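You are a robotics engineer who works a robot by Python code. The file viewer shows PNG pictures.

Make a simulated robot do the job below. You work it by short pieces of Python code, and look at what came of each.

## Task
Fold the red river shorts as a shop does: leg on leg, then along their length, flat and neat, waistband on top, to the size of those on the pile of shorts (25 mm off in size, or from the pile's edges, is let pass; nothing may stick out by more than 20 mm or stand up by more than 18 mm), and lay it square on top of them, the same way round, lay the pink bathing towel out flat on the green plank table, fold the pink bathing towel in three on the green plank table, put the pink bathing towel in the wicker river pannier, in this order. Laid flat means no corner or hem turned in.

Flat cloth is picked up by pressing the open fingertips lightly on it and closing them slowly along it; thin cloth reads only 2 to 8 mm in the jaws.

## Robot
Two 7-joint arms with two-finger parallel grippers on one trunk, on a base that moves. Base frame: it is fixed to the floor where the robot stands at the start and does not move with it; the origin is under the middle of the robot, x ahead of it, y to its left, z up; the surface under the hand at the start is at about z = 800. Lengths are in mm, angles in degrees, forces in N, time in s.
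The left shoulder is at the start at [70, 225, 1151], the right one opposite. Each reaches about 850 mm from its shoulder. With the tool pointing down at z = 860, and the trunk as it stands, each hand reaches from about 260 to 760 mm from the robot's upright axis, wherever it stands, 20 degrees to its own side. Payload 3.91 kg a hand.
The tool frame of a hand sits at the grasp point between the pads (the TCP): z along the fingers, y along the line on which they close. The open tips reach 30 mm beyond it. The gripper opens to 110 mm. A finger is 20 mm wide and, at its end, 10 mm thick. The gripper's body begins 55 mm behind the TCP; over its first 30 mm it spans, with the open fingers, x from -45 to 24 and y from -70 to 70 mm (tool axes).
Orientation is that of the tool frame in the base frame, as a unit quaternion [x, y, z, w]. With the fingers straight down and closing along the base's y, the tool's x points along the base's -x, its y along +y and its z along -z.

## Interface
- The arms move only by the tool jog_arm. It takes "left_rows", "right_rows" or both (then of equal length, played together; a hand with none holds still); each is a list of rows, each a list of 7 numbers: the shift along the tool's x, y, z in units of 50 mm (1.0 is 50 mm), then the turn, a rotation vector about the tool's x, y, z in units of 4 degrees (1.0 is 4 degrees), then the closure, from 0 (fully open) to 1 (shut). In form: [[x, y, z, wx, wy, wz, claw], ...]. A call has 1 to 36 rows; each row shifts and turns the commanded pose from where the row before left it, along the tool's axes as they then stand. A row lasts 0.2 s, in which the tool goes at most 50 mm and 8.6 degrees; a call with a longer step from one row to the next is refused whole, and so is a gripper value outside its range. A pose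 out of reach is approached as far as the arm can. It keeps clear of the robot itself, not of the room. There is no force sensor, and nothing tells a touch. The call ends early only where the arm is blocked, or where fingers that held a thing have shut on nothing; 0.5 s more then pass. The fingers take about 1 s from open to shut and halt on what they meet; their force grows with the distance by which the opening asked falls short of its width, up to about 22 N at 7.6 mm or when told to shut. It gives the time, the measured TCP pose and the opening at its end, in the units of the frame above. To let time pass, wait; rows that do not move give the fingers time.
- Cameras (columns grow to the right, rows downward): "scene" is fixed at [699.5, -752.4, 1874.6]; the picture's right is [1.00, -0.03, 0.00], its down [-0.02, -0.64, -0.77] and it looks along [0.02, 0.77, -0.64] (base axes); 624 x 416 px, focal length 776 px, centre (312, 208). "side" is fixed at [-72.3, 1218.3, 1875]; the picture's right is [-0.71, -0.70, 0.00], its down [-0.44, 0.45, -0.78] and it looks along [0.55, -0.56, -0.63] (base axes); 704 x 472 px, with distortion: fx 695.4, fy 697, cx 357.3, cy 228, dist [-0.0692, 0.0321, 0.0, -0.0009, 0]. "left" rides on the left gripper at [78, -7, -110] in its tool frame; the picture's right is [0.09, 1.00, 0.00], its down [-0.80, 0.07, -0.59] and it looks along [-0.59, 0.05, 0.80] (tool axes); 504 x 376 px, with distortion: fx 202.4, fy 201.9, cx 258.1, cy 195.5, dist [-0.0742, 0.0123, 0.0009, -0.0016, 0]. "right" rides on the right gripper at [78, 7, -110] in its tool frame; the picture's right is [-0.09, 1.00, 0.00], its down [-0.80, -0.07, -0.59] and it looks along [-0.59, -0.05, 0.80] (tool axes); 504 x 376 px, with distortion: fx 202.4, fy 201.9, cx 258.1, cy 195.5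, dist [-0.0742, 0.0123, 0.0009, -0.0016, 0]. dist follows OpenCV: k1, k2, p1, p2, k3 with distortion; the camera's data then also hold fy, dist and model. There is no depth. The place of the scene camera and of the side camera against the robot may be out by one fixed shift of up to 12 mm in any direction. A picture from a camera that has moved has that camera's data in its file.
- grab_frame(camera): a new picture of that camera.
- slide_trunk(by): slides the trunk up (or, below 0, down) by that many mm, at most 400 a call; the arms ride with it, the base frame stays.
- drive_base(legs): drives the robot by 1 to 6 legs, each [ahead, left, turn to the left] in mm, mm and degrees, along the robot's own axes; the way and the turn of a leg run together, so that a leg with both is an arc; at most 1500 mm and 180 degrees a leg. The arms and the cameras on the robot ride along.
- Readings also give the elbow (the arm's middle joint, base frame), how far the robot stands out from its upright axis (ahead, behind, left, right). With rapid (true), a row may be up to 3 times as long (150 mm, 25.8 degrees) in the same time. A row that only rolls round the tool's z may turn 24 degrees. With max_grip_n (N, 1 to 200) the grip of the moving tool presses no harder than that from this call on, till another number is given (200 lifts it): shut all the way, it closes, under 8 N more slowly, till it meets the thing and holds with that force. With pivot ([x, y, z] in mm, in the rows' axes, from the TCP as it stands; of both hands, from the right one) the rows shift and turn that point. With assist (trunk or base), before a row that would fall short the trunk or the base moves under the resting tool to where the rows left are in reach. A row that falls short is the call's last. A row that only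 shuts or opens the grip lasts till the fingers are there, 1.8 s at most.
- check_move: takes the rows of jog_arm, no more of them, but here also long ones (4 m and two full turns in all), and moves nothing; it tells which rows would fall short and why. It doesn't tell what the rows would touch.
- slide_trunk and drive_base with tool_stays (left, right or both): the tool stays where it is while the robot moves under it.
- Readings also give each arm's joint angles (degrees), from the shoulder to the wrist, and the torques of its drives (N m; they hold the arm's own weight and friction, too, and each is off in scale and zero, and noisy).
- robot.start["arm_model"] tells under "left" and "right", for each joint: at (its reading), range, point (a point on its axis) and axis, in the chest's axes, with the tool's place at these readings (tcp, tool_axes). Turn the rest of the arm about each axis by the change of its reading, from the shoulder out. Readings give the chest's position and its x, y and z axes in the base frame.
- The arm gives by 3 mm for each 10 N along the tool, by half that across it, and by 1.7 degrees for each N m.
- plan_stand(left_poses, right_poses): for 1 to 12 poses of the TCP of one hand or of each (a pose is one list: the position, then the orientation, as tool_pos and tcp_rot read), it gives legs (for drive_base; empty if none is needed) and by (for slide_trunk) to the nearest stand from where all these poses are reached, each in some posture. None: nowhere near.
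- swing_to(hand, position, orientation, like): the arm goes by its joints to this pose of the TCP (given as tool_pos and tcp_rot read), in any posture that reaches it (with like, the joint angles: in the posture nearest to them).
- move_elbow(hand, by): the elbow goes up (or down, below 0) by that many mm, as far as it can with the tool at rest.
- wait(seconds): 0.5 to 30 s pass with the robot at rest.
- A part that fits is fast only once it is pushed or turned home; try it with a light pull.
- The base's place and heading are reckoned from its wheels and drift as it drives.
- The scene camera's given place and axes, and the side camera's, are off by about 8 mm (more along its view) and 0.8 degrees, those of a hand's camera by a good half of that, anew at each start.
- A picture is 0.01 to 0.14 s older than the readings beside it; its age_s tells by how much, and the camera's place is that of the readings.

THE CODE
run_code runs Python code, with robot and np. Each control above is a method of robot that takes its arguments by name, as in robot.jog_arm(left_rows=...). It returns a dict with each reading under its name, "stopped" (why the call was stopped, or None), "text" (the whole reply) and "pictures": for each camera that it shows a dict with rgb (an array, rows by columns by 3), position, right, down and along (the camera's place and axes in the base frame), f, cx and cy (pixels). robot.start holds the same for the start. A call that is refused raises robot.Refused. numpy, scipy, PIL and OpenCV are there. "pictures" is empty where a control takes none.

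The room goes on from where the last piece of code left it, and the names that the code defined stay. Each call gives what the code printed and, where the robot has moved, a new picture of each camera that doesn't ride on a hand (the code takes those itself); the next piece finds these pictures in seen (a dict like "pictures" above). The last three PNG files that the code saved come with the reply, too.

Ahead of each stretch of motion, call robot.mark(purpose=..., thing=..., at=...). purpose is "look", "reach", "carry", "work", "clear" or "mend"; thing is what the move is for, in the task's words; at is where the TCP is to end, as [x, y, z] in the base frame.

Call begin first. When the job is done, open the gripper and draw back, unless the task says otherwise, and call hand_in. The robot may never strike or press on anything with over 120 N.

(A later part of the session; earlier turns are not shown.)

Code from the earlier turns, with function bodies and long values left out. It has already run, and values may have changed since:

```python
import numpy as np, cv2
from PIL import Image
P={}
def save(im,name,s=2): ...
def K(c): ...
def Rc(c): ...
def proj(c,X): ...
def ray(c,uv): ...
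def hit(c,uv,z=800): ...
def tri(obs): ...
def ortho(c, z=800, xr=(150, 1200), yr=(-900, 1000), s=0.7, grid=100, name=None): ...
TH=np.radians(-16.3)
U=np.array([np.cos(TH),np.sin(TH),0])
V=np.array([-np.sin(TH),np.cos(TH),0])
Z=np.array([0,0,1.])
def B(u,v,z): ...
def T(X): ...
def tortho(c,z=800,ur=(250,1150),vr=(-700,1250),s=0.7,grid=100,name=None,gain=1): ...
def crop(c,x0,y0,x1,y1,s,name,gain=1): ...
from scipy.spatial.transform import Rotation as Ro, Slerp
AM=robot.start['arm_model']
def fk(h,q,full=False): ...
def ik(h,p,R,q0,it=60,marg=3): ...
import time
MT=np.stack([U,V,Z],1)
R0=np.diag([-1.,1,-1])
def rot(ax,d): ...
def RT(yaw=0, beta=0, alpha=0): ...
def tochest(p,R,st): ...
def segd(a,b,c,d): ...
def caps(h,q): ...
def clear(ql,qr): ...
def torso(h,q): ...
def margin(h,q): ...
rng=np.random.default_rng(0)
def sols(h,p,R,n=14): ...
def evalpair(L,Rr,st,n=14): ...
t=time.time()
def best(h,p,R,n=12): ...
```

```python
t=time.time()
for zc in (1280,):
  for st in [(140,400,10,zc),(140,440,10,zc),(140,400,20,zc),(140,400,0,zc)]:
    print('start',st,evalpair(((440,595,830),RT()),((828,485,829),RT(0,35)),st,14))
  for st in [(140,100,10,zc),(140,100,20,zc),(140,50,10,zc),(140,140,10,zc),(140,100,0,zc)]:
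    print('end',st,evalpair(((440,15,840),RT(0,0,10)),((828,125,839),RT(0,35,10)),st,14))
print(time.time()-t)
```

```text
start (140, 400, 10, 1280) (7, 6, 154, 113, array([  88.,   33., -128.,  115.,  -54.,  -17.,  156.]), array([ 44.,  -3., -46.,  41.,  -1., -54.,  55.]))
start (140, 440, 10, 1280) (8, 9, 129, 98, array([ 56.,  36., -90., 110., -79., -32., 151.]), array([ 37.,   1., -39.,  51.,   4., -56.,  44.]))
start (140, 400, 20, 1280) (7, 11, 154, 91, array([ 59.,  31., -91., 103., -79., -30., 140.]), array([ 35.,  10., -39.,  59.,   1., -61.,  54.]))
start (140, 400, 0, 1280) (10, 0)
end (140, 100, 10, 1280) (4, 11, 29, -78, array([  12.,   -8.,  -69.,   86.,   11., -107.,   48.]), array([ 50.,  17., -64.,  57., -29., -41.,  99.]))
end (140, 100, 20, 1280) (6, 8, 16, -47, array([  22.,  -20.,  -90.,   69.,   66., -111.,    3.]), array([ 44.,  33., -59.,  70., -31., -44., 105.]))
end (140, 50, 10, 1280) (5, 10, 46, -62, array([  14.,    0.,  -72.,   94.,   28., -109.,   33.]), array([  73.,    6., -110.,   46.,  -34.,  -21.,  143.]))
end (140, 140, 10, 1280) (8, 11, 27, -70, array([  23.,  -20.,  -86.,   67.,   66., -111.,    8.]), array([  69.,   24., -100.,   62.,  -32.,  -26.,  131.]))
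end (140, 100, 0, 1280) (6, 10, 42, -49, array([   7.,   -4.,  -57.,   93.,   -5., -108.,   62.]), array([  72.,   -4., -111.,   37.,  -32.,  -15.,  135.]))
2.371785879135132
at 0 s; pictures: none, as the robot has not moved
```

```python
print('leg R foot',T(hit(P['side'],(659,386),0)),T(hit(P['left'],(84,28),0)),T(tri([(P['side'],(659,386)),(P['left'],(84,28))])[0]))
print('leg L foot',T(hit(P['left'],(342,138),0)))
print('side px',proj(P['side'],np.array([[0,0,600],[0,0,400],[67,224,1151],[0,0,220]])))
for zc in (1220,1270):
  for st in [(170,180,45,zc),(170,220,45,zc),(170,250,35,zc),(190,150,55,zc)]:
    print('start',st,evalpair(((440,595,830),RT()),((835,485,830),RT(0,25)),st,14))
  for st in [(170,-140,45,zc),(170,-100,45,zc),(170,-70,35,zc),(190,-170,55,zc)]:
    print('end',st,evalpair(((440,15,840),RT(0,0,10)),((835,125,839),RT(0,25,30)),st,14))
```

```text
leg R foot [ 379.2105045  -471.82928351    0.        ] [ 368.63184217 -456.87535277    0.        ] [ 359.62805196 -426.41830231   48.6446451 ]
leg L foot [ 4.03775979e+02  1.11067920e+03 -2.27373675e-13]
side px [[716.7616833  416.700556  ]
 [689.28188813 467.15130307]
 [732.83547373 265.91581527]
 [667.76117124 506.2640897 ]]
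start (170, 180, 45, 1220) (6, 12, 211, 87, array([ 74.,  27., -91.,  83., -80., -13., 101.]), array([ 47.,  15., -28.,  51., -35., -75.,  94.]))
start (170, 220, 45, 1220) (7, 9, 211, 143, array([  84.,   23., -107.,   91.,  -71.,   -5.,  113.]), array([ 44.,  21., -28.,  58., -50., -74., 107.]))
start (170, 250, 35, 1220) (7, 8, 211, 140, array([ 77.,  36., -99., 102., -76., -13., 120.]), array([ 49.,  12., -35.,  52., -44., -72., 100.]))
start (190, 150, 55, 1220) (7, 9, 212, 177, array([  89.,   12., -114.,   76.,  -66.,    5.,  100.]), array([ 35.,  19., -16.,  65., -22., -83.,  82.]))
end (170, -140, 45, 1220) (3, 9, 94, 52, array([  85.,  -12., -110.,   96.,  -81.,  -11.,  154.]), array([  82.,   47., -111.,   79.,  -28.,  -19.,  169.]))
end (170, -100, 45, 1220) (3, 10, 73, 73, array([  87.,  -20., -111.,   94.,  -80.,   -8.,  159.]), array([  86.,   53., -117.,   85.,  -25.,  -19.,  169.]))
end (170, -70, 35, 1220) (2, 8, 62, 18, array([  86.,  -16., -110.,   98.,  -81.,   -8.,  169.]), array([  86.,   41., -119.,   80.,  -25.,  -15.,  168.]))
end (190, -170, 55, 1220) (4, 9, 98, 46, array([  98.,  -20., -118.,   97.,  -67.,   -1.,  151.]), array([ 49.,  60., -66.,  87., -36., -32., 154.]))
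start (170, 180, 45, 1270) (6, 12, 211, 99, array([ 61.,  24., -79.,  76., -81., -25.,  92.]), array([ 57.,  15., -51.,  34., -45., -55., 116.]))
start (170, 220, 45, 1270) (8, 10, 211, 124, array([ 62.,  23., -84.,  81., -80., -24.,  99.]), array([ 50.,  23., -47.,  48., -50., -59., 119.]))
start (170, 250, 35, 1270) (9, 9, 212, 121, array([ 61.,  35., -86.,  95., -78., -24., 111.]), array([ 41.,   8., -31.,  50., -12., -70.,  70.]))
start (190, 150, 55, 1270) (10, 8, 211, 203, array([ 63.,  13., -80.,  63., -80., -25.,  80.]), array([ 33.,  17., -19.,  58.,  -5., -76.,  70.]))
end (170, -140, 45, 1270) (5, 12, 51, 9, array([  20.,    3.,  -80.,   96.,   44., -107.,  -10.]), array([ 28.,  32., -29.,  71., -31., -40., 110.]))
end (170, -100, 45, 1270) (6, 9, 73, 7, array([  79.,  -20., -115.,   87.,  -77.,  -14.,  155.]), array([ 38.,  48., -54.,  78., -30., -30., 134.]))
end (170, -70, 35, 1270) (6, 11, 62, 18, array([  85.,  -19., -120.,   93.,  -72.,   -8.,  168.]), array([ 49.,  40., -67.,  72., -31., -26., 133.]))
end (190, -170, 55, 1270) (6, 9, 98, 39, array([  74.,  -13., -110.,   87.,  -81.,  -22.,  139.]), array([ 66.,  57., -98.,  81., -24., -26., 164.]))
at 0 s; pictures: none, as the robot has not moved
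```

```python
for zc in (1220,1260):
  for ph in (25,32,40):
    st=(190,200,ph,zc)
    print('start',st,evalpair(((440,595,830),RT()),((826,485,830),RT(0,35)),st,14))
    st=(190,-130,ph,zc)
    print('end',st,evalpair(((440,15,840),RT(0,0,0)),((826,125,839),RT(0,35,25)),st,20))
```

```text
start (190, 200, 25, 1220) (10, 8, 194, 151, array([-63., 142.,  25., 115., -39.,   2., 130.]), array([ 61.,  -8., -62.,  32., -31., -61., 105.]))
end (190, -130, 25, 1220) (7, 14, 84, 52, array([  77.,   19., -103.,  117.,  -80.,  -18.,  164.]), array([ 34.,   4., -37.,  67.,  -3., -56.,  74.]))
start (190, 200, 32, 1220) (8, 8, 194, 107, array([  89.,   46., -114.,  106.,  -67.,   -7.,  116.]), array([ 46.,   3., -47.,  52.,  -3., -74.,  74.]))
end (190, -130, 32, 1220) (8, 14, 84, 44, array([  78.,   11., -103.,  112.,  -80.,  -17.,  159.]), array([ 46.,  25., -58.,  74., -27., -52., 121.]))
start (190, 200, 40, 1220) (6, 9, 194, 99, array([ 73.,  37., -92.,  96., -80., -15., 108.]), array([ 40.,  14., -41.,  64.,  -7., -78.,  79.]))
end (190, -130, 40, 1220) (8, 19, 84, -6, array([  77.,    3., -102.,  106.,  -81.,  -16.,  153.]), array([ 41.,  37., -53.,  82., -29., -53., 127.]))
start (190, 200, 25, 1260) (11, 11, 185, 159, array([  79.,   56., -109.,  107.,  -64.,  -14.,  113.]), array([ 59., -12., -62.,  21., -19., -56.,  95.]))
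end (190, -130, 25, 1260) (9, 16, 86, 35, array([  68.,   20., -101.,  112.,  -80.,  -26.,  157.]), array([ 41.,  10., -52.,  60., -12., -48.,  96.]))
start (190, 200, 32, 1260) (8, 8, 194, 135, array([ 54.,  46., -75.,  98., -81., -25., 104.]), array([ 60.,   2., -71.,  35., -39., -56., 122.]))
end (190, -130, 32, 1260) (9, 15, 86, 49, array([  79.,    9., -112.,  108.,  -71.,  -17.,  156.]), array([ 27.,   9., -31.,  69.,   1., -52.,  71.]))
start (190, 200, 40, 1260) (11, 9, 194, 130, array([ 62.,  35., -84.,  90., -80., -22., 102.]), array([ 47.,  16., -52.,  55., -28., -69., 106.]))
end (190, -130, 40, 1260) (6, 17, 86, 0, array([  69.,    4., -102.,  101.,  -80.,  -23.,  147.]), array([  75.,   35., -109.,   76.,  -28.,  -36.,  167.]))
at 0 s; pictures: none, as the robot has not moved
```

```python
S={}
def upd(r):
    global S
    S=r
    if r.get('stopped'): print('STOPPED:',r['stopped'])
    return r
def pose(h,r=None):
    r=r or S
    return T(np.array(r[h+'_tool_pos'])), MT.T@Ro.from_quat(r[h+'_tcp_rot']).as_matrix()
def stand(r=None):
    r=r or S
    x,y,ph=r['robot x, y, heading']; t=T([x,y,0]); return np.array([t[0],t[1],ph-np.degrees(TH),r['chest position'][2]])
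def show():
    print('t',S['time_s'],'stand',np.round(stand(),1))
    for h in ('left','right'):
        p,R=pose(h); print(h,np.round(p,1),'z',np.round(R[:,2],2),'x',np.round(R[:,0],2),'w',S[h+'_width'],'q',S[h+'_joint angles'],'elb',np.round(T(S[h+'_elbow'])))
def leg_to(u,v,ph,frm=None):
    s=stand() if frm is None else frm
    d=np.array([u-s[0],v-s[1],0]); th=ph-s[2]
    w=rot('z',-(s[2]+th/2))@d/np.sinc(th/360)
    return [float(w[0]),float(w[1]),float(th)]
def mark(purpose,thing,p): robot.mark(purpose=purpose,thing=thing,at=[float(x) for x in B(*p)])
def grab(*cs):
    for c in cs:
        r=robot.grab_frame(camera=c); P[c]=r['pictures'][c]
upd(robot.start)
mark('reach','red river shorts',(440,595,830))
upd(robot.slide_trunk(by=100))
lg=leg_to(185,200,28);print(lg)
upd(robot.drive_base(legs=[lg]));show()
print(S['text'])
grab('left','right')
save(P['left']['rgb'],'l.png');save(P['right']['rgb'],'r.png')
```

```text
[246.1239323135366, 115.61923245617919, 12.0]
t 4.3 stand [ 184.2  201.9   28.5 1250.6]
left [ 322.9  696.9 1265.9] z [-0.   -0.01 -1.  ] x [-0.88 -0.47  0.  ] w 110.1 q [8.1, 144.7, 10.1, 110.4, -83.8, 57.3, 114.8] elb [  43.  575. 1498.]
right [ 526.4  358.6 1151.9] z [-0. -0. -1.] x [-0.88 -0.48  0.  ] w 110.1 q [160.6, 9.1, -131.6, 118.0, -33.1, 50.4, -161.0] elb [ 466.   62. 1528.]
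time_s: 4.3
left_tool_pos: [505.5, 578.3, 1265.9]
left_tcp_rot: [-0.105, 0.994, -0.002, -0.002]
left_width: 110.1
left_joint angles: [8.1, 144.7, 10.1, 110.4, -83.8, 57.3, 114.8]
left_joint torques: [7.22, 7.21, 4.67, -5.25, -0.09, 0.12, 0.09]
left_elbow: [203.0, 540.0, 1498.0]
right_tool_pos: [605.9, 196.4, 1151.9]
right_tcp_rot: [-0.105, 0.994, -0.001, -0.002]
right_width: 110.1
right_joint angles: [160.6, 9.1, -131.6, 118.0, -33.1, 50.4, -161.0]
right_joint torques: [10.73, 5.35, 3.01, -6.5, -0.1, -0.07, 0.02]
right_elbow: [465.0, -71.0, 1528.0]
trunk travel left (down, up): [-746.0, 194.0]
robot x, y, heading: [233.5, 142.1, 12.2]
stands out: [430.0, 260.0, 470.0, 330.0]
chest position: [236.7, 145.5, 1250.6]
chest axes: [[0.9776, 0.2104, -0.0038], [-0.2104, 0.9776, -0.0019], [0.0033, 0.0026, 1.0]]
at 4 s; pictures: scene, side, l.png, r.png
```

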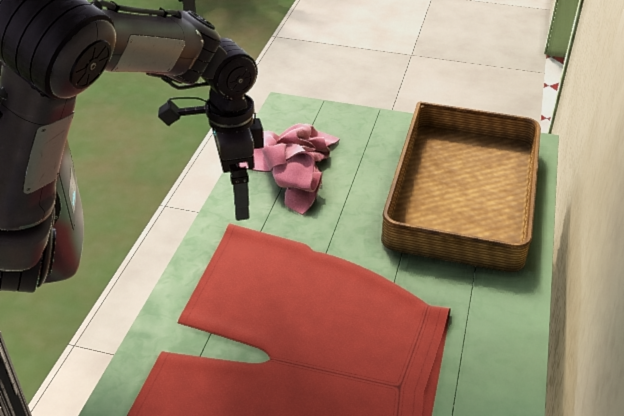

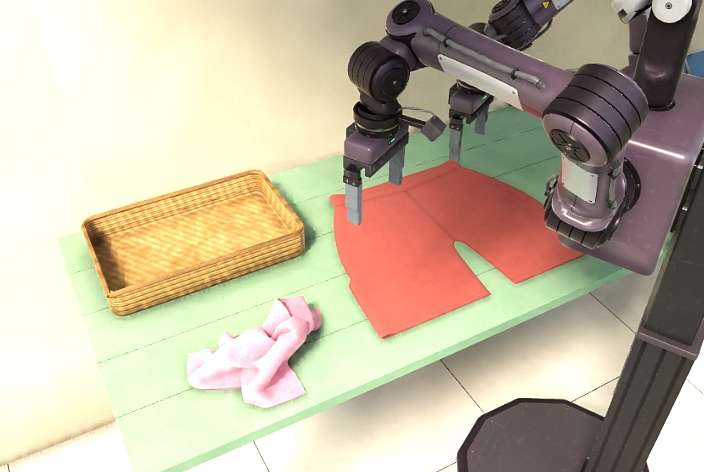

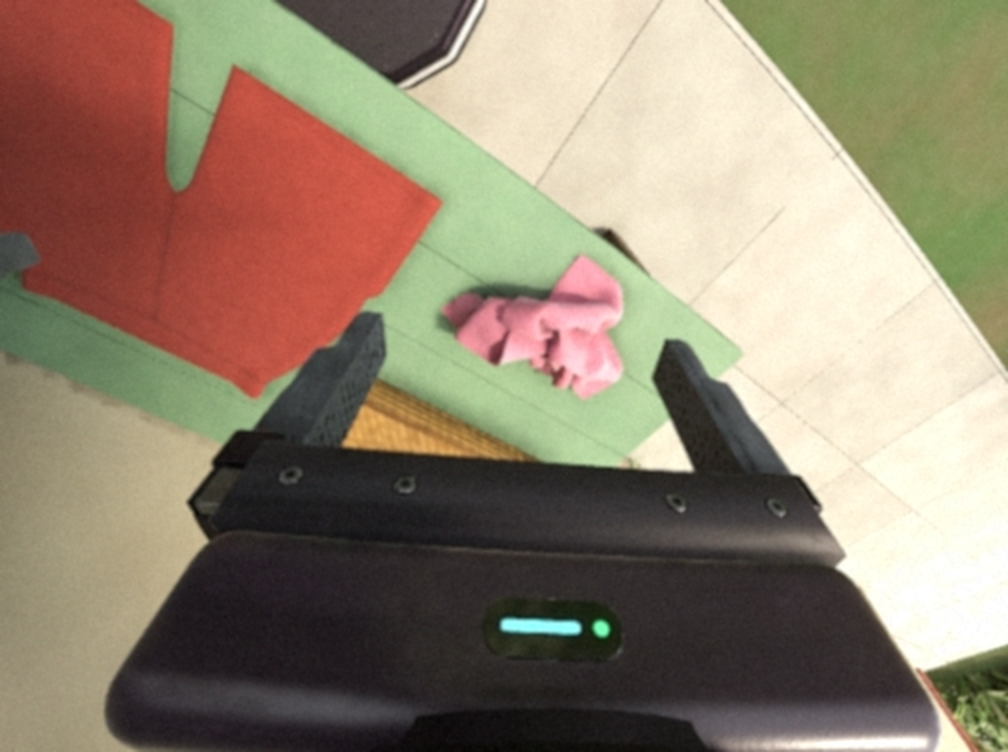

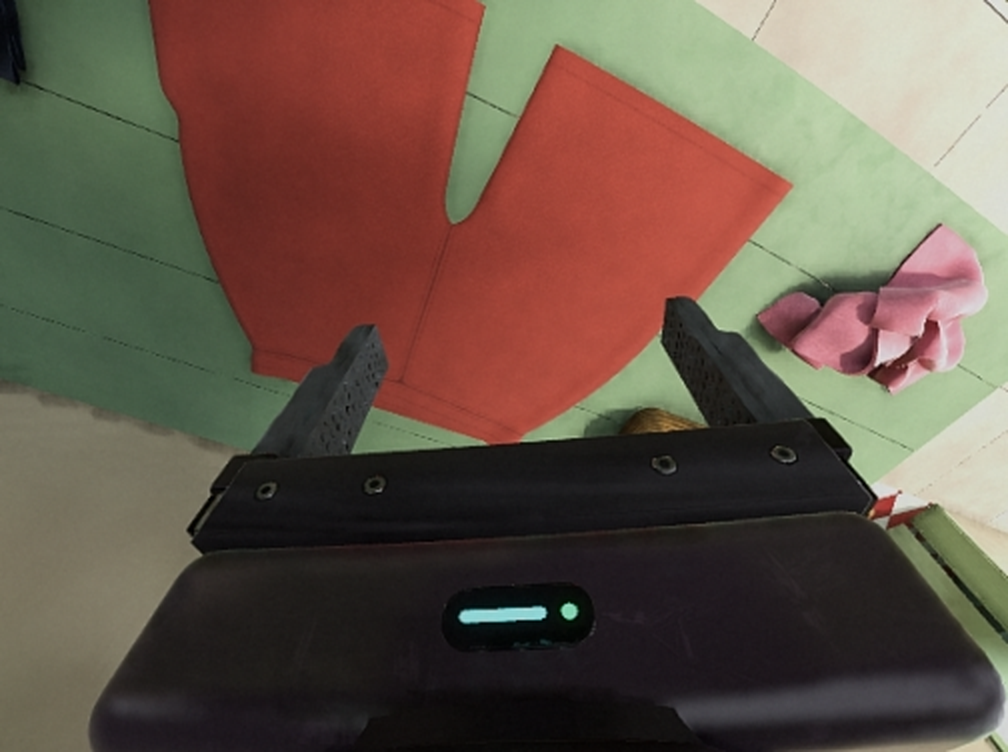

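```python
P1=dict(P);P1['scene']=seen['scene'];P1['side']=seen['side'];S1=S
tortho(P['right'],z=802,ur=(280,1000),vr=(-200,1050),s=1.1,grid=50,name='a.png',gain=1.3)
tortho(P['left'],z=802,ur=(280,1000),vr=(-100,1150),s=1.1,grid=50,name='b.png')
CMD={h:pose(h) for h in ('left','right')}
CL={'left':0.,'right':0.}
def rowbetween(a,b,cl):
    d=a[1].T@(b[0]-a[0]); w=Ro.from_matrix(a[1].T@b[1]).as_rotvec(degrees=True)
    return [float(x) for x in np.r_[d/50,w/4,cl]]
def check(h,poses,frm=None):
    a=frm or CMD[h];rows=[]
    for b in poses:
        b=(np.array(b[0],float),b[1]);rows.append(rowbetween(a,b,CL[h]));a=b
    return rows
for h,ps in [('right',[((700,440,1020),RT(104,15)),((800,485,880),RT(180,35)),((826,485,830),RT(180,35))]),
             ('right',[((700,440,1020),RT(-76,15)),((800,485,880),RT(180,35)),((826,485,830),RT(180,35))]),
             ('right',[((800,485,880),RT(0,35)),((826,485,830),RT(0,35))]),
             ('left',[((440,595,880),RT()),((440,595,830),RT())])]:
    print(robot.check_move(**{h+'_rows':check(h,ps)})['text'])
```

```text
right hand would fall short: row 1, 2, 3 (row 1: joint 3, 7 at its end (1 is at the shoulder); short by 178.0 mm and 59.0 degrees; another posture of the arm reaches the last pose; with assist the robot looks for a place from which the rows are in reach)
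every row is in reach
right hand would fall short: row 2 (row 2: joint 3, 7 at its end (1 is at the shoulder); short by 24.0 mm and 0.0 degrees; another posture of the arm reaches the last pose; with assist the robot looks for a place from which the rows are in reach)
left hand would fall short: row 2 (row 2: joint 1, 2 at its end (1 is at the shoulder); short by 24.0 mm and 0.0 degrees; another posture of the arm reaches the last pose; with assist the robot looks for a place from which the rows are in reach)
at 4 s; pictures: scene, side, a.png, b.png
```

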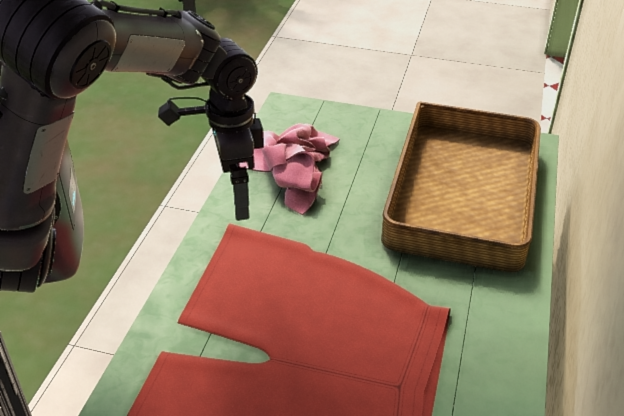

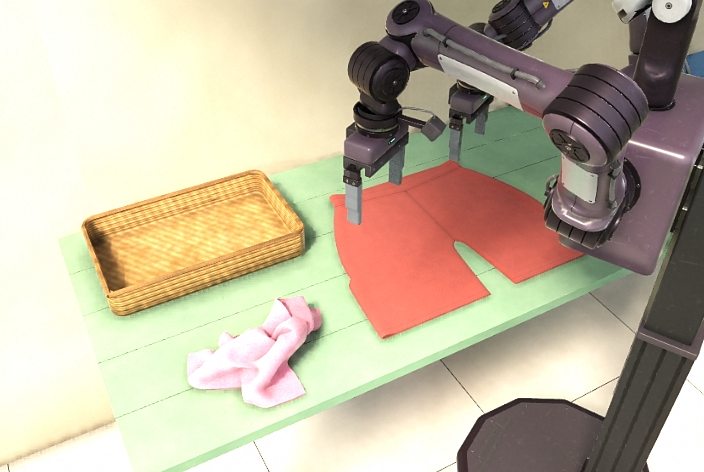

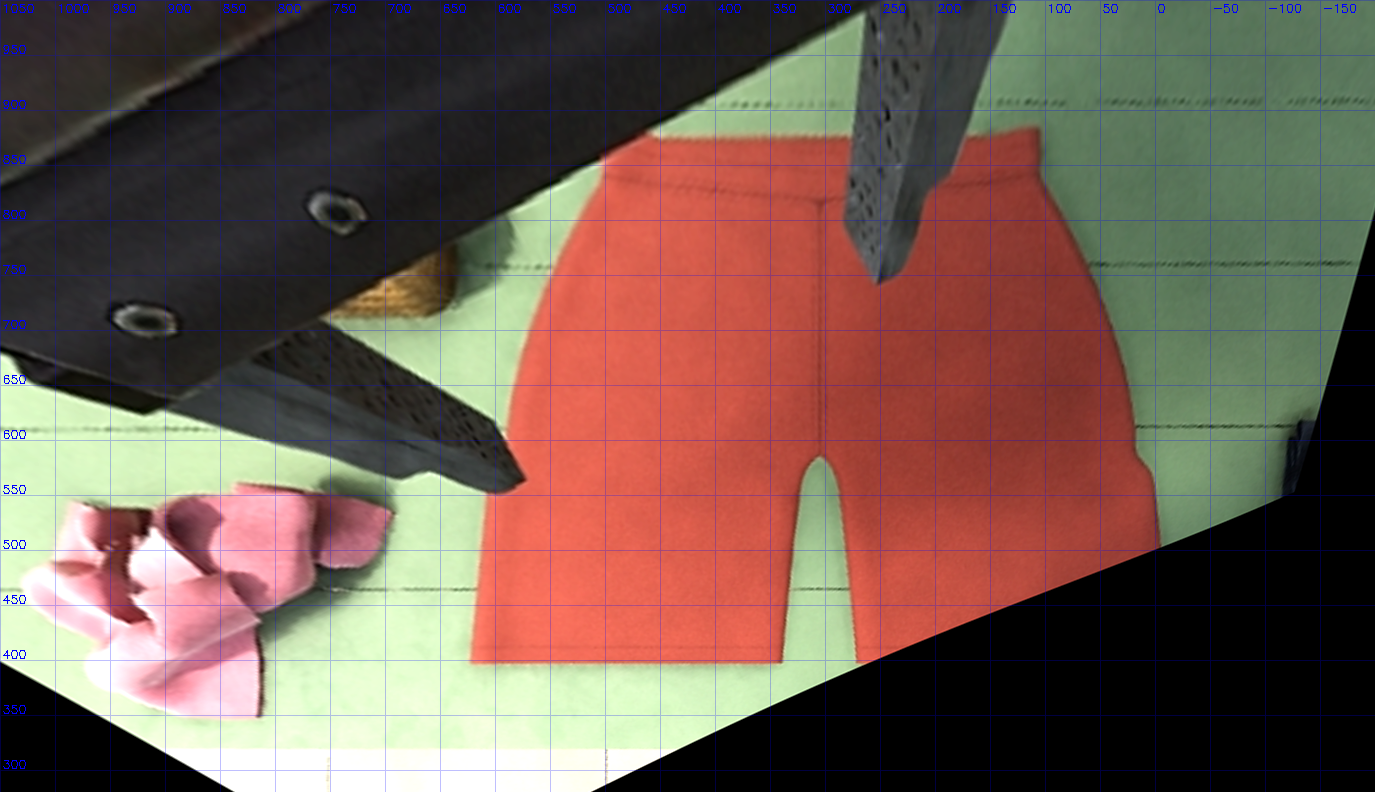

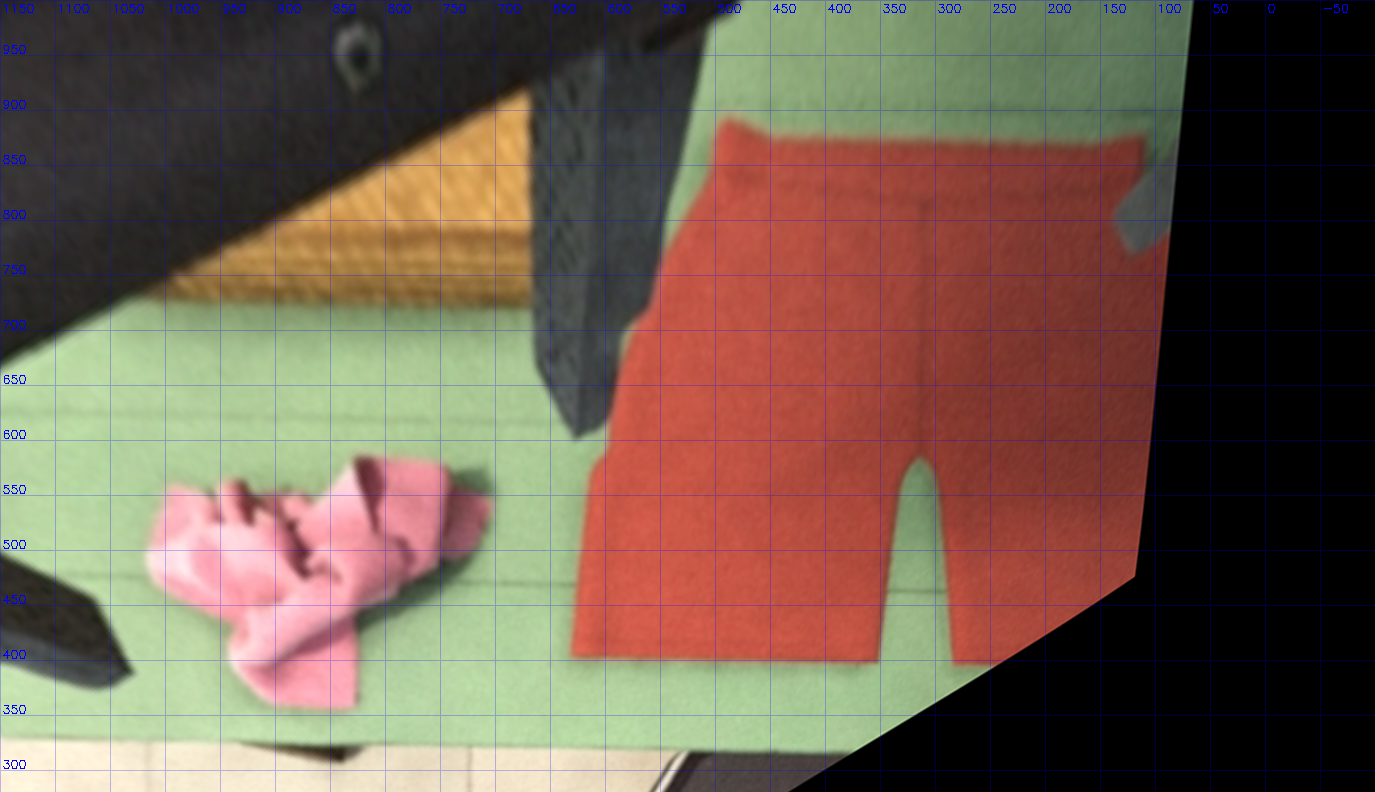

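```python
def chestT(r=None):
    r=r or S
    return T(np.array(r['chest position'])), MT.T@np.array(r['chest axes']).T
def world_fk(h,q,r=None):
    c,M=chestT(r); tp,tr,pts,_=fk(h,q,True); return c+M@tp,M@tr,c+pts@M.T
def wsols(h,p,R,n=30,st=None):
    if st is None:
        c,M=chestT(); return sols(h,M.T@(np.array(p,float)-c),M.T@R,n)
    return sols(h,*tochest(p,R,st),n)
def listsols(h,p,R,n=30,st=None,top=8):
    s=wsols(h,p,R,n,st); s.sort(key=lambda q:-margin(h,q))
    for q in s[:top]: print(np.round(q),'marg',round(margin(h,q)),'elbow',np.round(fk(h,q,True)[2][3]),'torso',round(torso(h,q)))
    return s
def swingpath(h,q1):
    q0=np.array(S[h+'_joint angles'])
    for s in np.linspace(0,1,9):
        p,R,pts=world_fk(h,q0+(np.array(q1)-q0)*s); print(np.round(p),np.round(R[:,2],2),np.round(R[:,0],2),'elb',np.round(pts[3]))
sl=listsols('left',(440,600,900),RT(),40)
sr=listsols('right',(810,488,900),RT(180,30),40)
swingpath('left',sl[0]);print();swingpath('right',sr[0])
```

```text
[  92.   53. -109.  112.  -73.   -6.  119.] marg 11 elbow [261. 453.   1.] torso 241
[  91.   54. -108.  112.  -74.   -6.  119.] marg 10 elbow [260. 454.  -2.] torso 241
[-60. 142.  32. 115. -46.   6. 130.] marg 5 elbow [287. 398. 109.] torso 226
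[-62. 140.  35. 115. -49.   5. 128.] marg 4 elbow [284. 406.  99.] torso 228
[ 80.  55. -94. 111. -80. -10. 117.] marg 4 elbow [253. 458. -33.] torso 244
[ 80.  55. -94. 111. -80. -10. 117.] marg 4 elbow [252. 458. -34.] torso 244
[ 79.  55. -93. 111. -81. -10. 117.] marg 3 elbow [252. 458. -36.] torso 244
[ 79.  55. -93. 111. -81. -11. 117.] marg 3 elbow [252. 458. -37.] torso 244
[ 58.  -0. -48.  46. -45. -72. -70.] marg 23 elbow [ 328. -210. -147.] torso 206
[ 51.  -1. -43.  52. -25. -78. -92.] marg 22 elbow [ 310. -209. -175.] torso 204
[ 65.  -1. -58.  40. -56. -63. -55.] marg 22 elbow [ 343. -205. -118.] torso 205
[ 66.  -1. -62.  38. -58. -60. -51.] marg 22 elbow [ 346. -203. -110.] torso 205
[  49.   -1.  -41.   53.  -16.  -79. -101.] marg 22 elbow [ 304. -206. -184.] torso 202
[ 69.  -2. -66.  37. -61. -56. -47.] marg 21 elbow [ 349. -199. -100.] torso 204
[ 70.  -2. -69.  36. -62. -54. -45.] marg 21 elbow [ 351. -198.  -95.] torso 204
[  48.   -2.  -41.   54.   -8.  -80. -109.] marg 21 elbow [ 300. -202. -189.] torso 201
[ 321.  694. 1267.] [ 0. -0. -1.] [-0.88 -0.48  0.  ] elb [  44.  577. 1498.]
[ 280.  743. 1227.] [ 0.12 -0.06 -0.99] [-0.8  -0.6  -0.06] elb [  -6.  606. 1451.]
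[ 263.  765. 1163.] [ 0.2  -0.14 -0.97] [-0.75 -0.66 -0.06] elb [ -35.  634. 1393.]
[ 275.  760. 1091.] [ 0.24 -0.22 -0.94] [-0.74 -0.67 -0.03] elb [ -39.  663. 1334.]
[ 309.  732. 1026.] [ 0.24 -0.3  -0.92] [-0.78 -0.62 -0.  ] elb [ -18.  689. 1281.]
[353. 690. 976.] [ 0.19 -0.34 -0.92] [-0.86 -0.52  0.01] elb [  23.  712. 1243.]
[393. 645. 939.] [ 0.11 -0.31 -0.94] [-0.93 -0.37  0.01] elb [  78.  728. 1224.]
[422. 610. 915.] [ 0.04 -0.2  -0.98] [-0.98 -0.19 -0.  ] elb [ 140.  734. 1227.]
[440. 600. 900.] [ 0.  0. -1.] [-1. -0. -0.] elb [ 200.  729. 1250.]

[ 525.  356. 1153.] [ 0. -0. -1.] [-0.88 -0.48 -0.  ] elb [ 467.   64. 1528.]
[ 513.  463. 1157.] [ 0.01  0.29 -0.96] [-0.94 -0.33 -0.1 ] elb [ 513.   98. 1498.]
[ 501.  559. 1182.] [-0.02  0.56 -0.83] [-0.99 -0.1  -0.04] elb [ 552.  128. 1458.]
[ 513.  633. 1220.] [ 0.01  0.77 -0.64] [-0.97  0.17  0.19] elb [ 583.  153. 1407.]
[ 564.  678. 1248.] [ 0.14  0.87 -0.47] [-0.76  0.4   0.52] elb [ 604.  171. 1350.]
[ 649.  688. 1237.] [ 0.35  0.85 -0.4 ] [-0.34  0.51  0.79] elb [ 614.  183. 1288.]
[ 741.  659. 1170.] [ 0.55  0.68 -0.49] [0.18 0.47 0.86] elb [ 613.  188. 1224.]
[ 805.  591. 1049.] [ 0.62  0.38 -0.68] [0.62 0.28 0.73] elb [ 599.  186. 1161.]
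[810. 488. 900.] [ 0.5   0.   -0.87] [0.87 0.   0.5 ] elb [ 575.  177. 1102.]
at 4 s; pictures: none, as the robot has not moved
```

```python
from scipy.interpolate import PchipInterpolator
from scipy.spatial.transform import RotationSpline
def cl(w): return float(np.clip(1-w/110.,0,1))
def W(tip,R,w=None):
    # waypoint from the place of the finger tips' middle
    return (np.array(tip,float)-30*R[:,2],R,None if w is None else cl(w))
def tip(h,r=None):
    p,R=pose(h,r); return p+30*R[:,2]
def plan(paths,v=40,w=7.5,n=None,ease=0.35,start=None,cl0=None):
    start=start or CMD; cl0=cl0 or CL
    m=len(next(iter(paths.values())))
    pts={}
    for h,ws in paths.items():
        assert len(ws)==m
        L=[(start[h][0],start[h][1],cl0[h])]
        for x in ws: L.append((np.array(x[0],float),x[1],L[-1][2] if x[2] is None else x[2]))
        pts[h]=L
    dur=[]
    for i in range(m):
        d=0.3
        for h,L in pts.items():
            d=max(d,np.linalg.norm(L[i+1][0]-L[i][0])/v,np.degrees(Ro.from_matrix(L[i][1].T@L[i+1][1]).magnitude())/w)
        dur.append(d)
    ts=np.r_[0,np.cumsum(dur)]
    N=n or max(2,int(np.ceil(ts[-1]+(2 if ease else 0))))
    while True:
        x=np.linspace(0,1,2001); e=min(ease,2.0/N) if ease else 0
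        sp=np.minimum(1,np.minimum(x,1-x)/e+0.1) if e else np.ones_like(x)
        cs=np.r_[0,np.cumsum((sp[1:]+sp[:-1])/2)];cs/=cs[-1]
        tt=np.clip(np.interp(np.arange(1,N+1)/N,x,cs)*ts[-1],0,ts[-1])
        out={};ends={};ok=True;seq={}
        for h,L in pts.items():
            pp=PchipInterpolator(ts,np.array([l[0] for l in L]))(tt) if m>1 else np.array([L[0][0]+(L[1][0]-L[0][0])*t/ts[-1] for t in tt])
            RR=Slerp(ts,Ro.from_matrix(np.array([l[1] for l in L])))(tt).as_matrix()
            cc=np.interp(tt,ts,[l[2] for l in L])
            a=start[h];rows=[]
            for k in range(N):
                b=(pp[k],RR[k]);r=rowbetween(a,b,cc[k]);a=b;rows.append(r)
                if np.linalg.norm(r[:3])>0.99 or np.linalg.norm(r[3:6])*4>8.5: ok=False
            out[h]=rows;ends[h]=(a,float(cc[-1]));seq[h]=(pp,RR,cc)
        if ok: return out,ends,seq
        N+=1
def run(paths,hold=0,quiet=False,extra={},**kw):
    rows,ends,seq=plan(paths,**kw)
    for h in rows: rows[h]=rows[h]+[[0,0,0,0,0,0,rows[h][-1][6]]]*hold
    N=len(next(iter(rows.values())))
    for i in range(0,N,36):
        r=upd(robot.jog_arm(**{h+'_rows':rows[h][i:i+36] for h in rows},**extra))
        if r.get('stopped'):
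            for h in rows: CMD[h]=pose(h)
            print(r['text']);return False
    for h in rows:
        CMD[h],CL[h]=ends[h]
        p,R=pose(h)
        if not quiet: print(h,'rows',N,'tip',np.round(tip(h),1),'err',np.round(p-CMD[h][0],1),'ang',round(np.degrees(Ro.from_matrix(R.T@CMD[h][1]).magnitude()),2),'w',S[h+'_width'],'q',S[h+'_joint angles'],'tq',S[h+'_joint torques'])
    return True
def chk(paths):
    rows={}
    for h,ws in paths.items():
        a=CMD[h];rows[h+'_rows']=[]
        for x in ws:
            rows[h+'_rows'].append(rowbetween(a,x,CL[h]));a=x
    t=robot.check_move(**rows)['text'];print(t);return t
def resync(*hs):
    for h in hs or ('left','right'): CMD[h]=pose(h)
rp=[W((690,430,1030),RT(-76,12)),W((835,478,870),RT(180,33)),W((845,475,802),RT(180,33)),W((845,455,802),RT(180,33)),W((845,440,857),RT(180,33)),
    W((845,157+275,814),RT(180,33,25)),W((835,100+275,890),RT(180,33,25))]
chk({'right':rp});
```

```text
every row is in reach
at 4 s; pictures: scene, side
```

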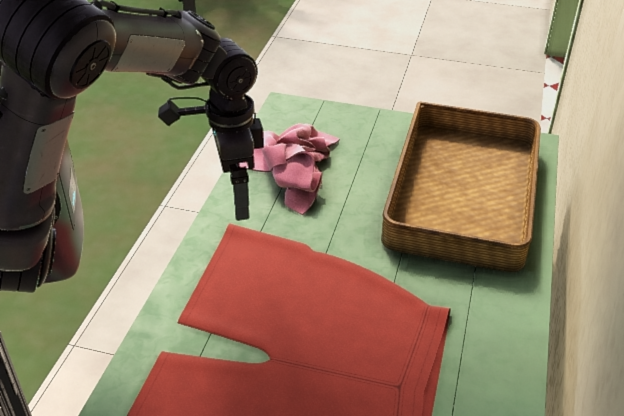

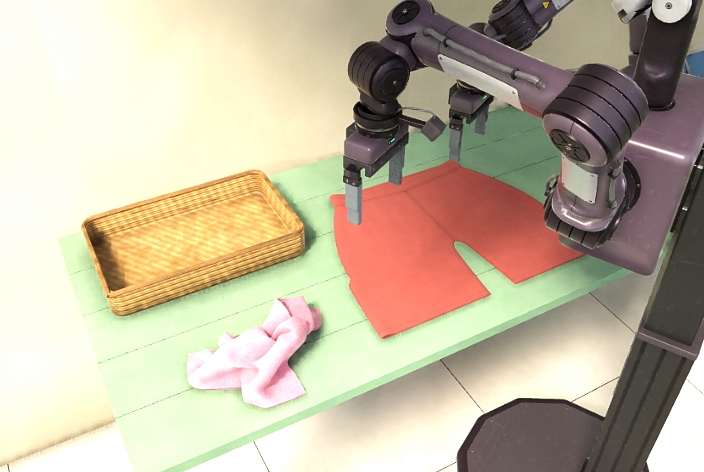

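```python
def swing(h,tipp,R,like):
    p=np.array(tipp,float)-30*R[:,2]
    r=upd(robot.swing_to(hand=h,position=[float(x) for x in MT@p],orientation=[float(x) for x in Ro.from_matrix(MT@R).as_quat()],like=[float(x) for x in like]))
    CMD[h]=pose(h)
    print(h,'tip',np.round(tip(h),1),'q',S[h+'_joint angles'],'t',S['time_s'])
mark('reach','red river shorts',(438,590,830))
swing('left',(438,592,875),RT(),[92,53,-109,112,-73,-6,119])
mark('reach','red river shorts',(829,475,826))
run({'right':[W((690,430,1030),RT(-76,12),80),W((835,476,870),RT(180,33),44)]},v=45,w=8.2)
show()
grab('left','right');P2=dict(P);S2=S
a=tortho(P['left'],z=802,ur=(330,580),vr=(450,750),s=2.2,grid=50)
b=tortho(P['right'],z=802,ur=(730,980),vr=(330,630),s=2.2,grid=50)
Image.fromarray(np.hstack([a,b])).save('a.png')
save(P['left']['rgb'],'l.png');save(P['right']['rgb'],'r.png')
```

```text
left tip [437.8 591.9 875.2] q [89.2, 54.1, -105.1, 114.1, -75.6, -7.0, 120.8] t 8.8
right rows 28 tip [834.6 474.2 872.7] err [-0.4 -1.8  2.7] ang 0.23 w 44.0 q [88.2, -5.3, -121.4, 43.9, -61.6, -12.4, -7.2] tq [21.02, 0.83, 4.29, -3.32, 0.09, -0.61, -0.03]
t 15.6 stand [ 184.3  202.    28.5 1251.2]
left [438.1 591.8 905. ] z [ 0. -0. -1.] x [-1. -0. -0.] w 110.1 q [89.2, 54.2, -105.0, 114.3, -75.7, -7.1, 121.0] elb [ 195.  728. 1244.]
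right [818.3 474.2 897.9] z [ 0.54 -0.   -0.84] x [0.84 0.   0.54] w 44.0 q [88.2, -5.3, -121.4, 43.9, -61.6, -12.4, -7.2] elb [ 592.  218. 1232.]
at 16 s; pictures: scene, side, a.png, l.png, r.png
```

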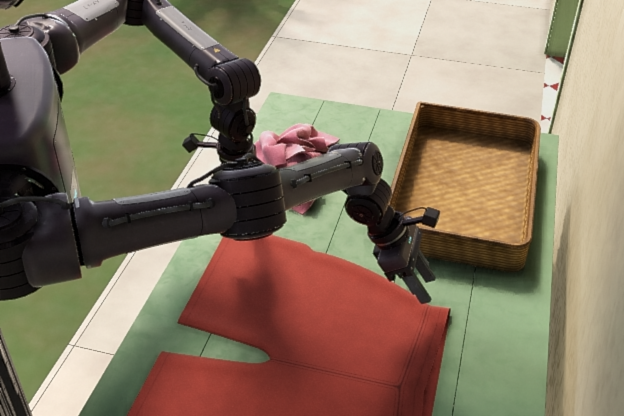

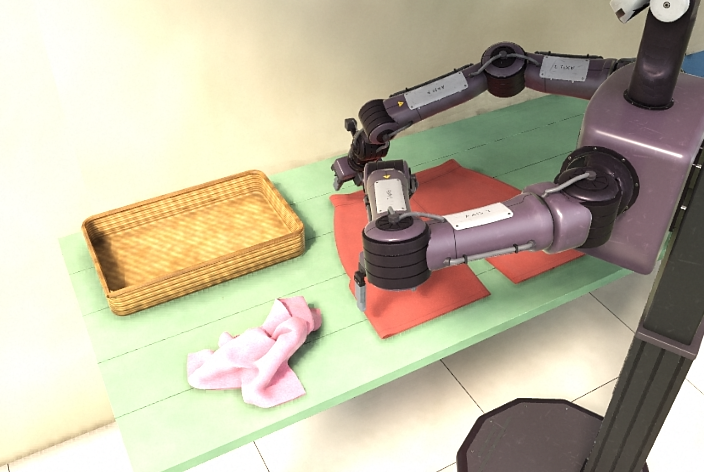

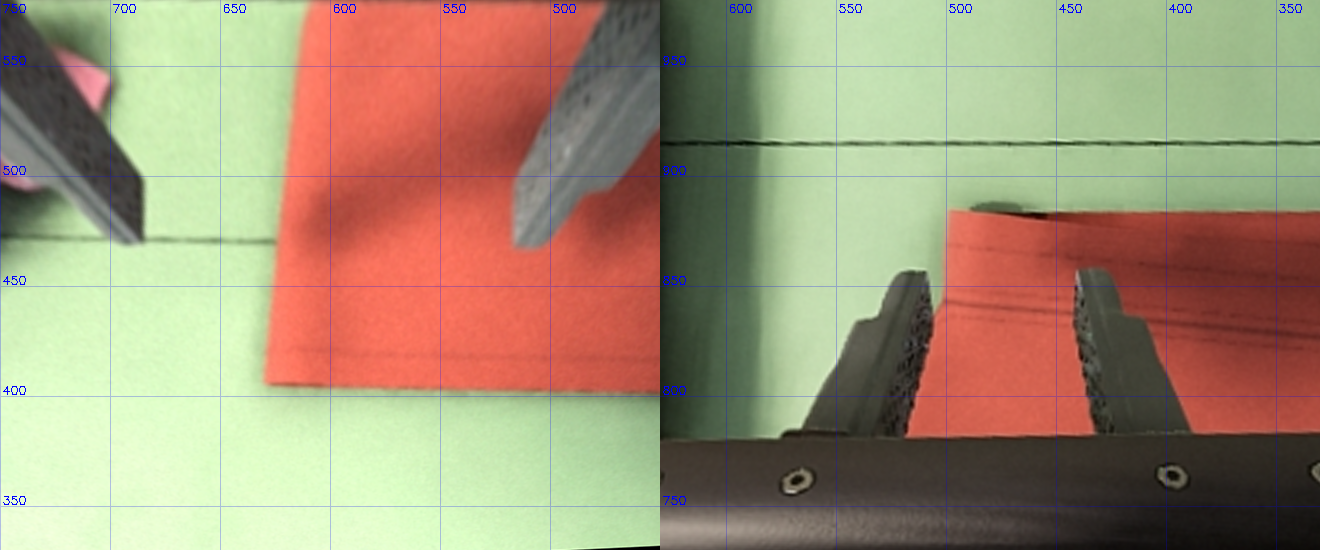

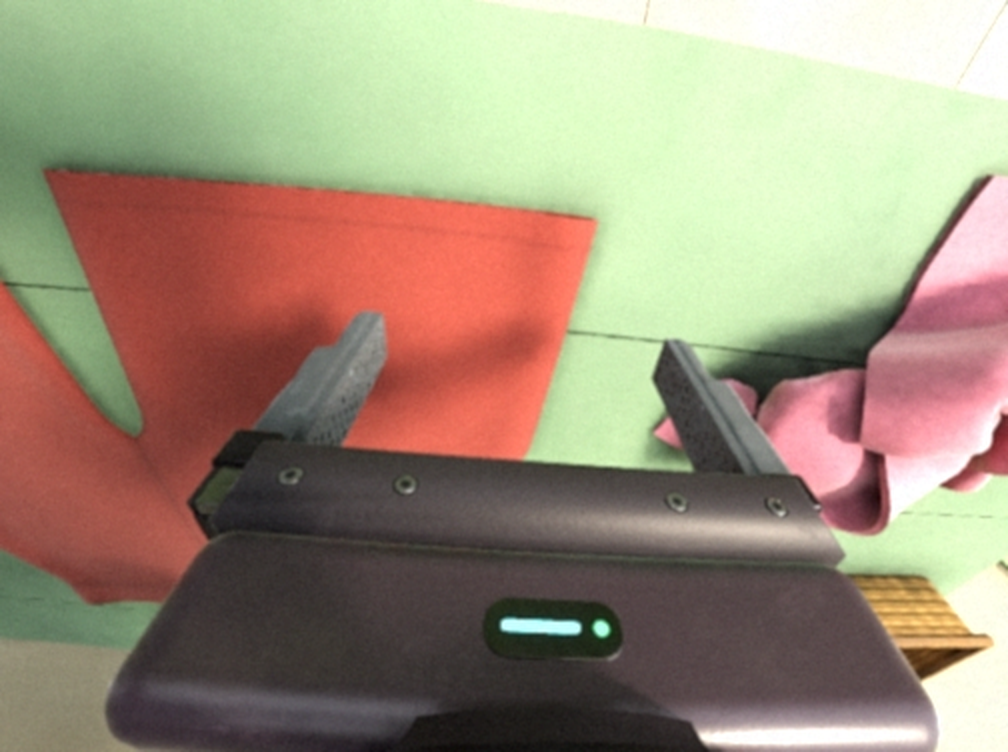

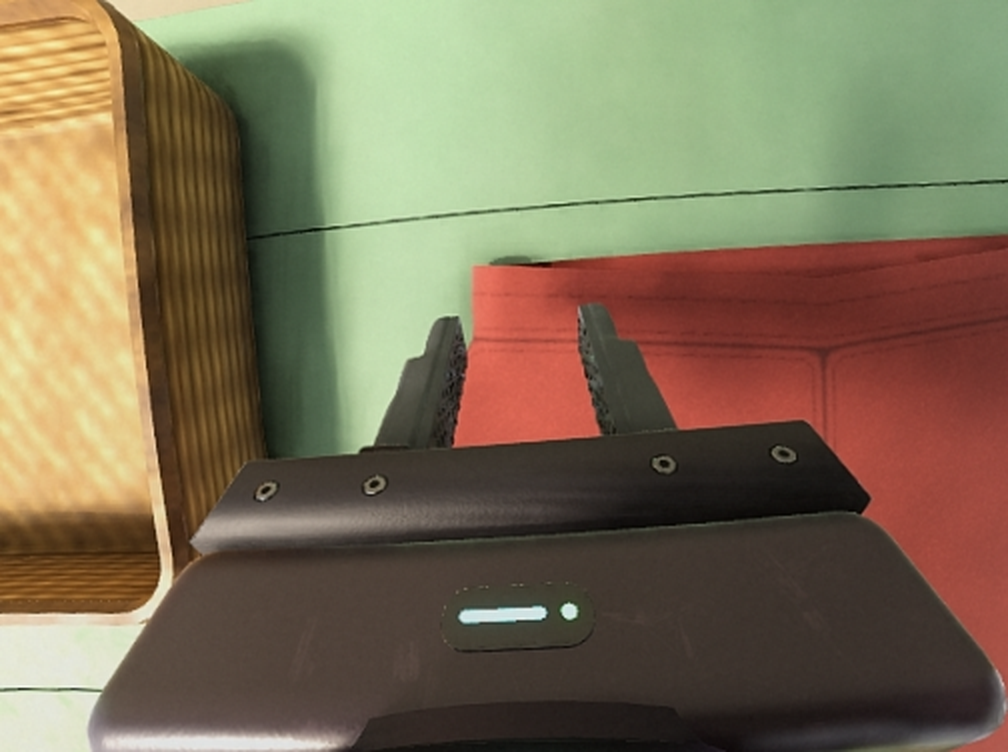

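```python
def drawtips(c,h,r,s=6,box=(140,130,380,230)):
    p=np.array(r[h+'_tool_pos']);R=Ro.from_quat(r[h+'_tcp_rot']).as_matrix();w=r[h+'_width']/2
    x0,y0,x1,y1=box
    im=cv2.resize(np.clip(c['rgb'][y0:y1,x0:x1]*1.4,0,255).astype(np.uint8),None,fx=s,fy=s,interpolation=cv2.INTER_CUBIC)
    for sg in (-1,1):
        X=np.array([[10,sg*w,30],[10,sg*(w+10),30],[-10,sg*(w+10),30],[-10,sg*w,30],[10,sg*w,30],[10,sg*w,0],[-10,sg*w,0],[-10,sg*w,30]])@R.T+p
        uv=(proj(c,X)-[x0,y0]+0.5)*s
        cv2.polylines(im,[uv.astype(np.int32)],False,(255,255,0),1)
    return im
Image.fromarray(drawtips(P2['left'],'left',S2)).save('a.png')
Image.fromarray(np.vstack([drawtips(P1['right'],'right',S1),drawtips(P2['right'],'right',S2)])).save('b.png')
```

```text
at 16 s; pictures: a.png, b.png
```

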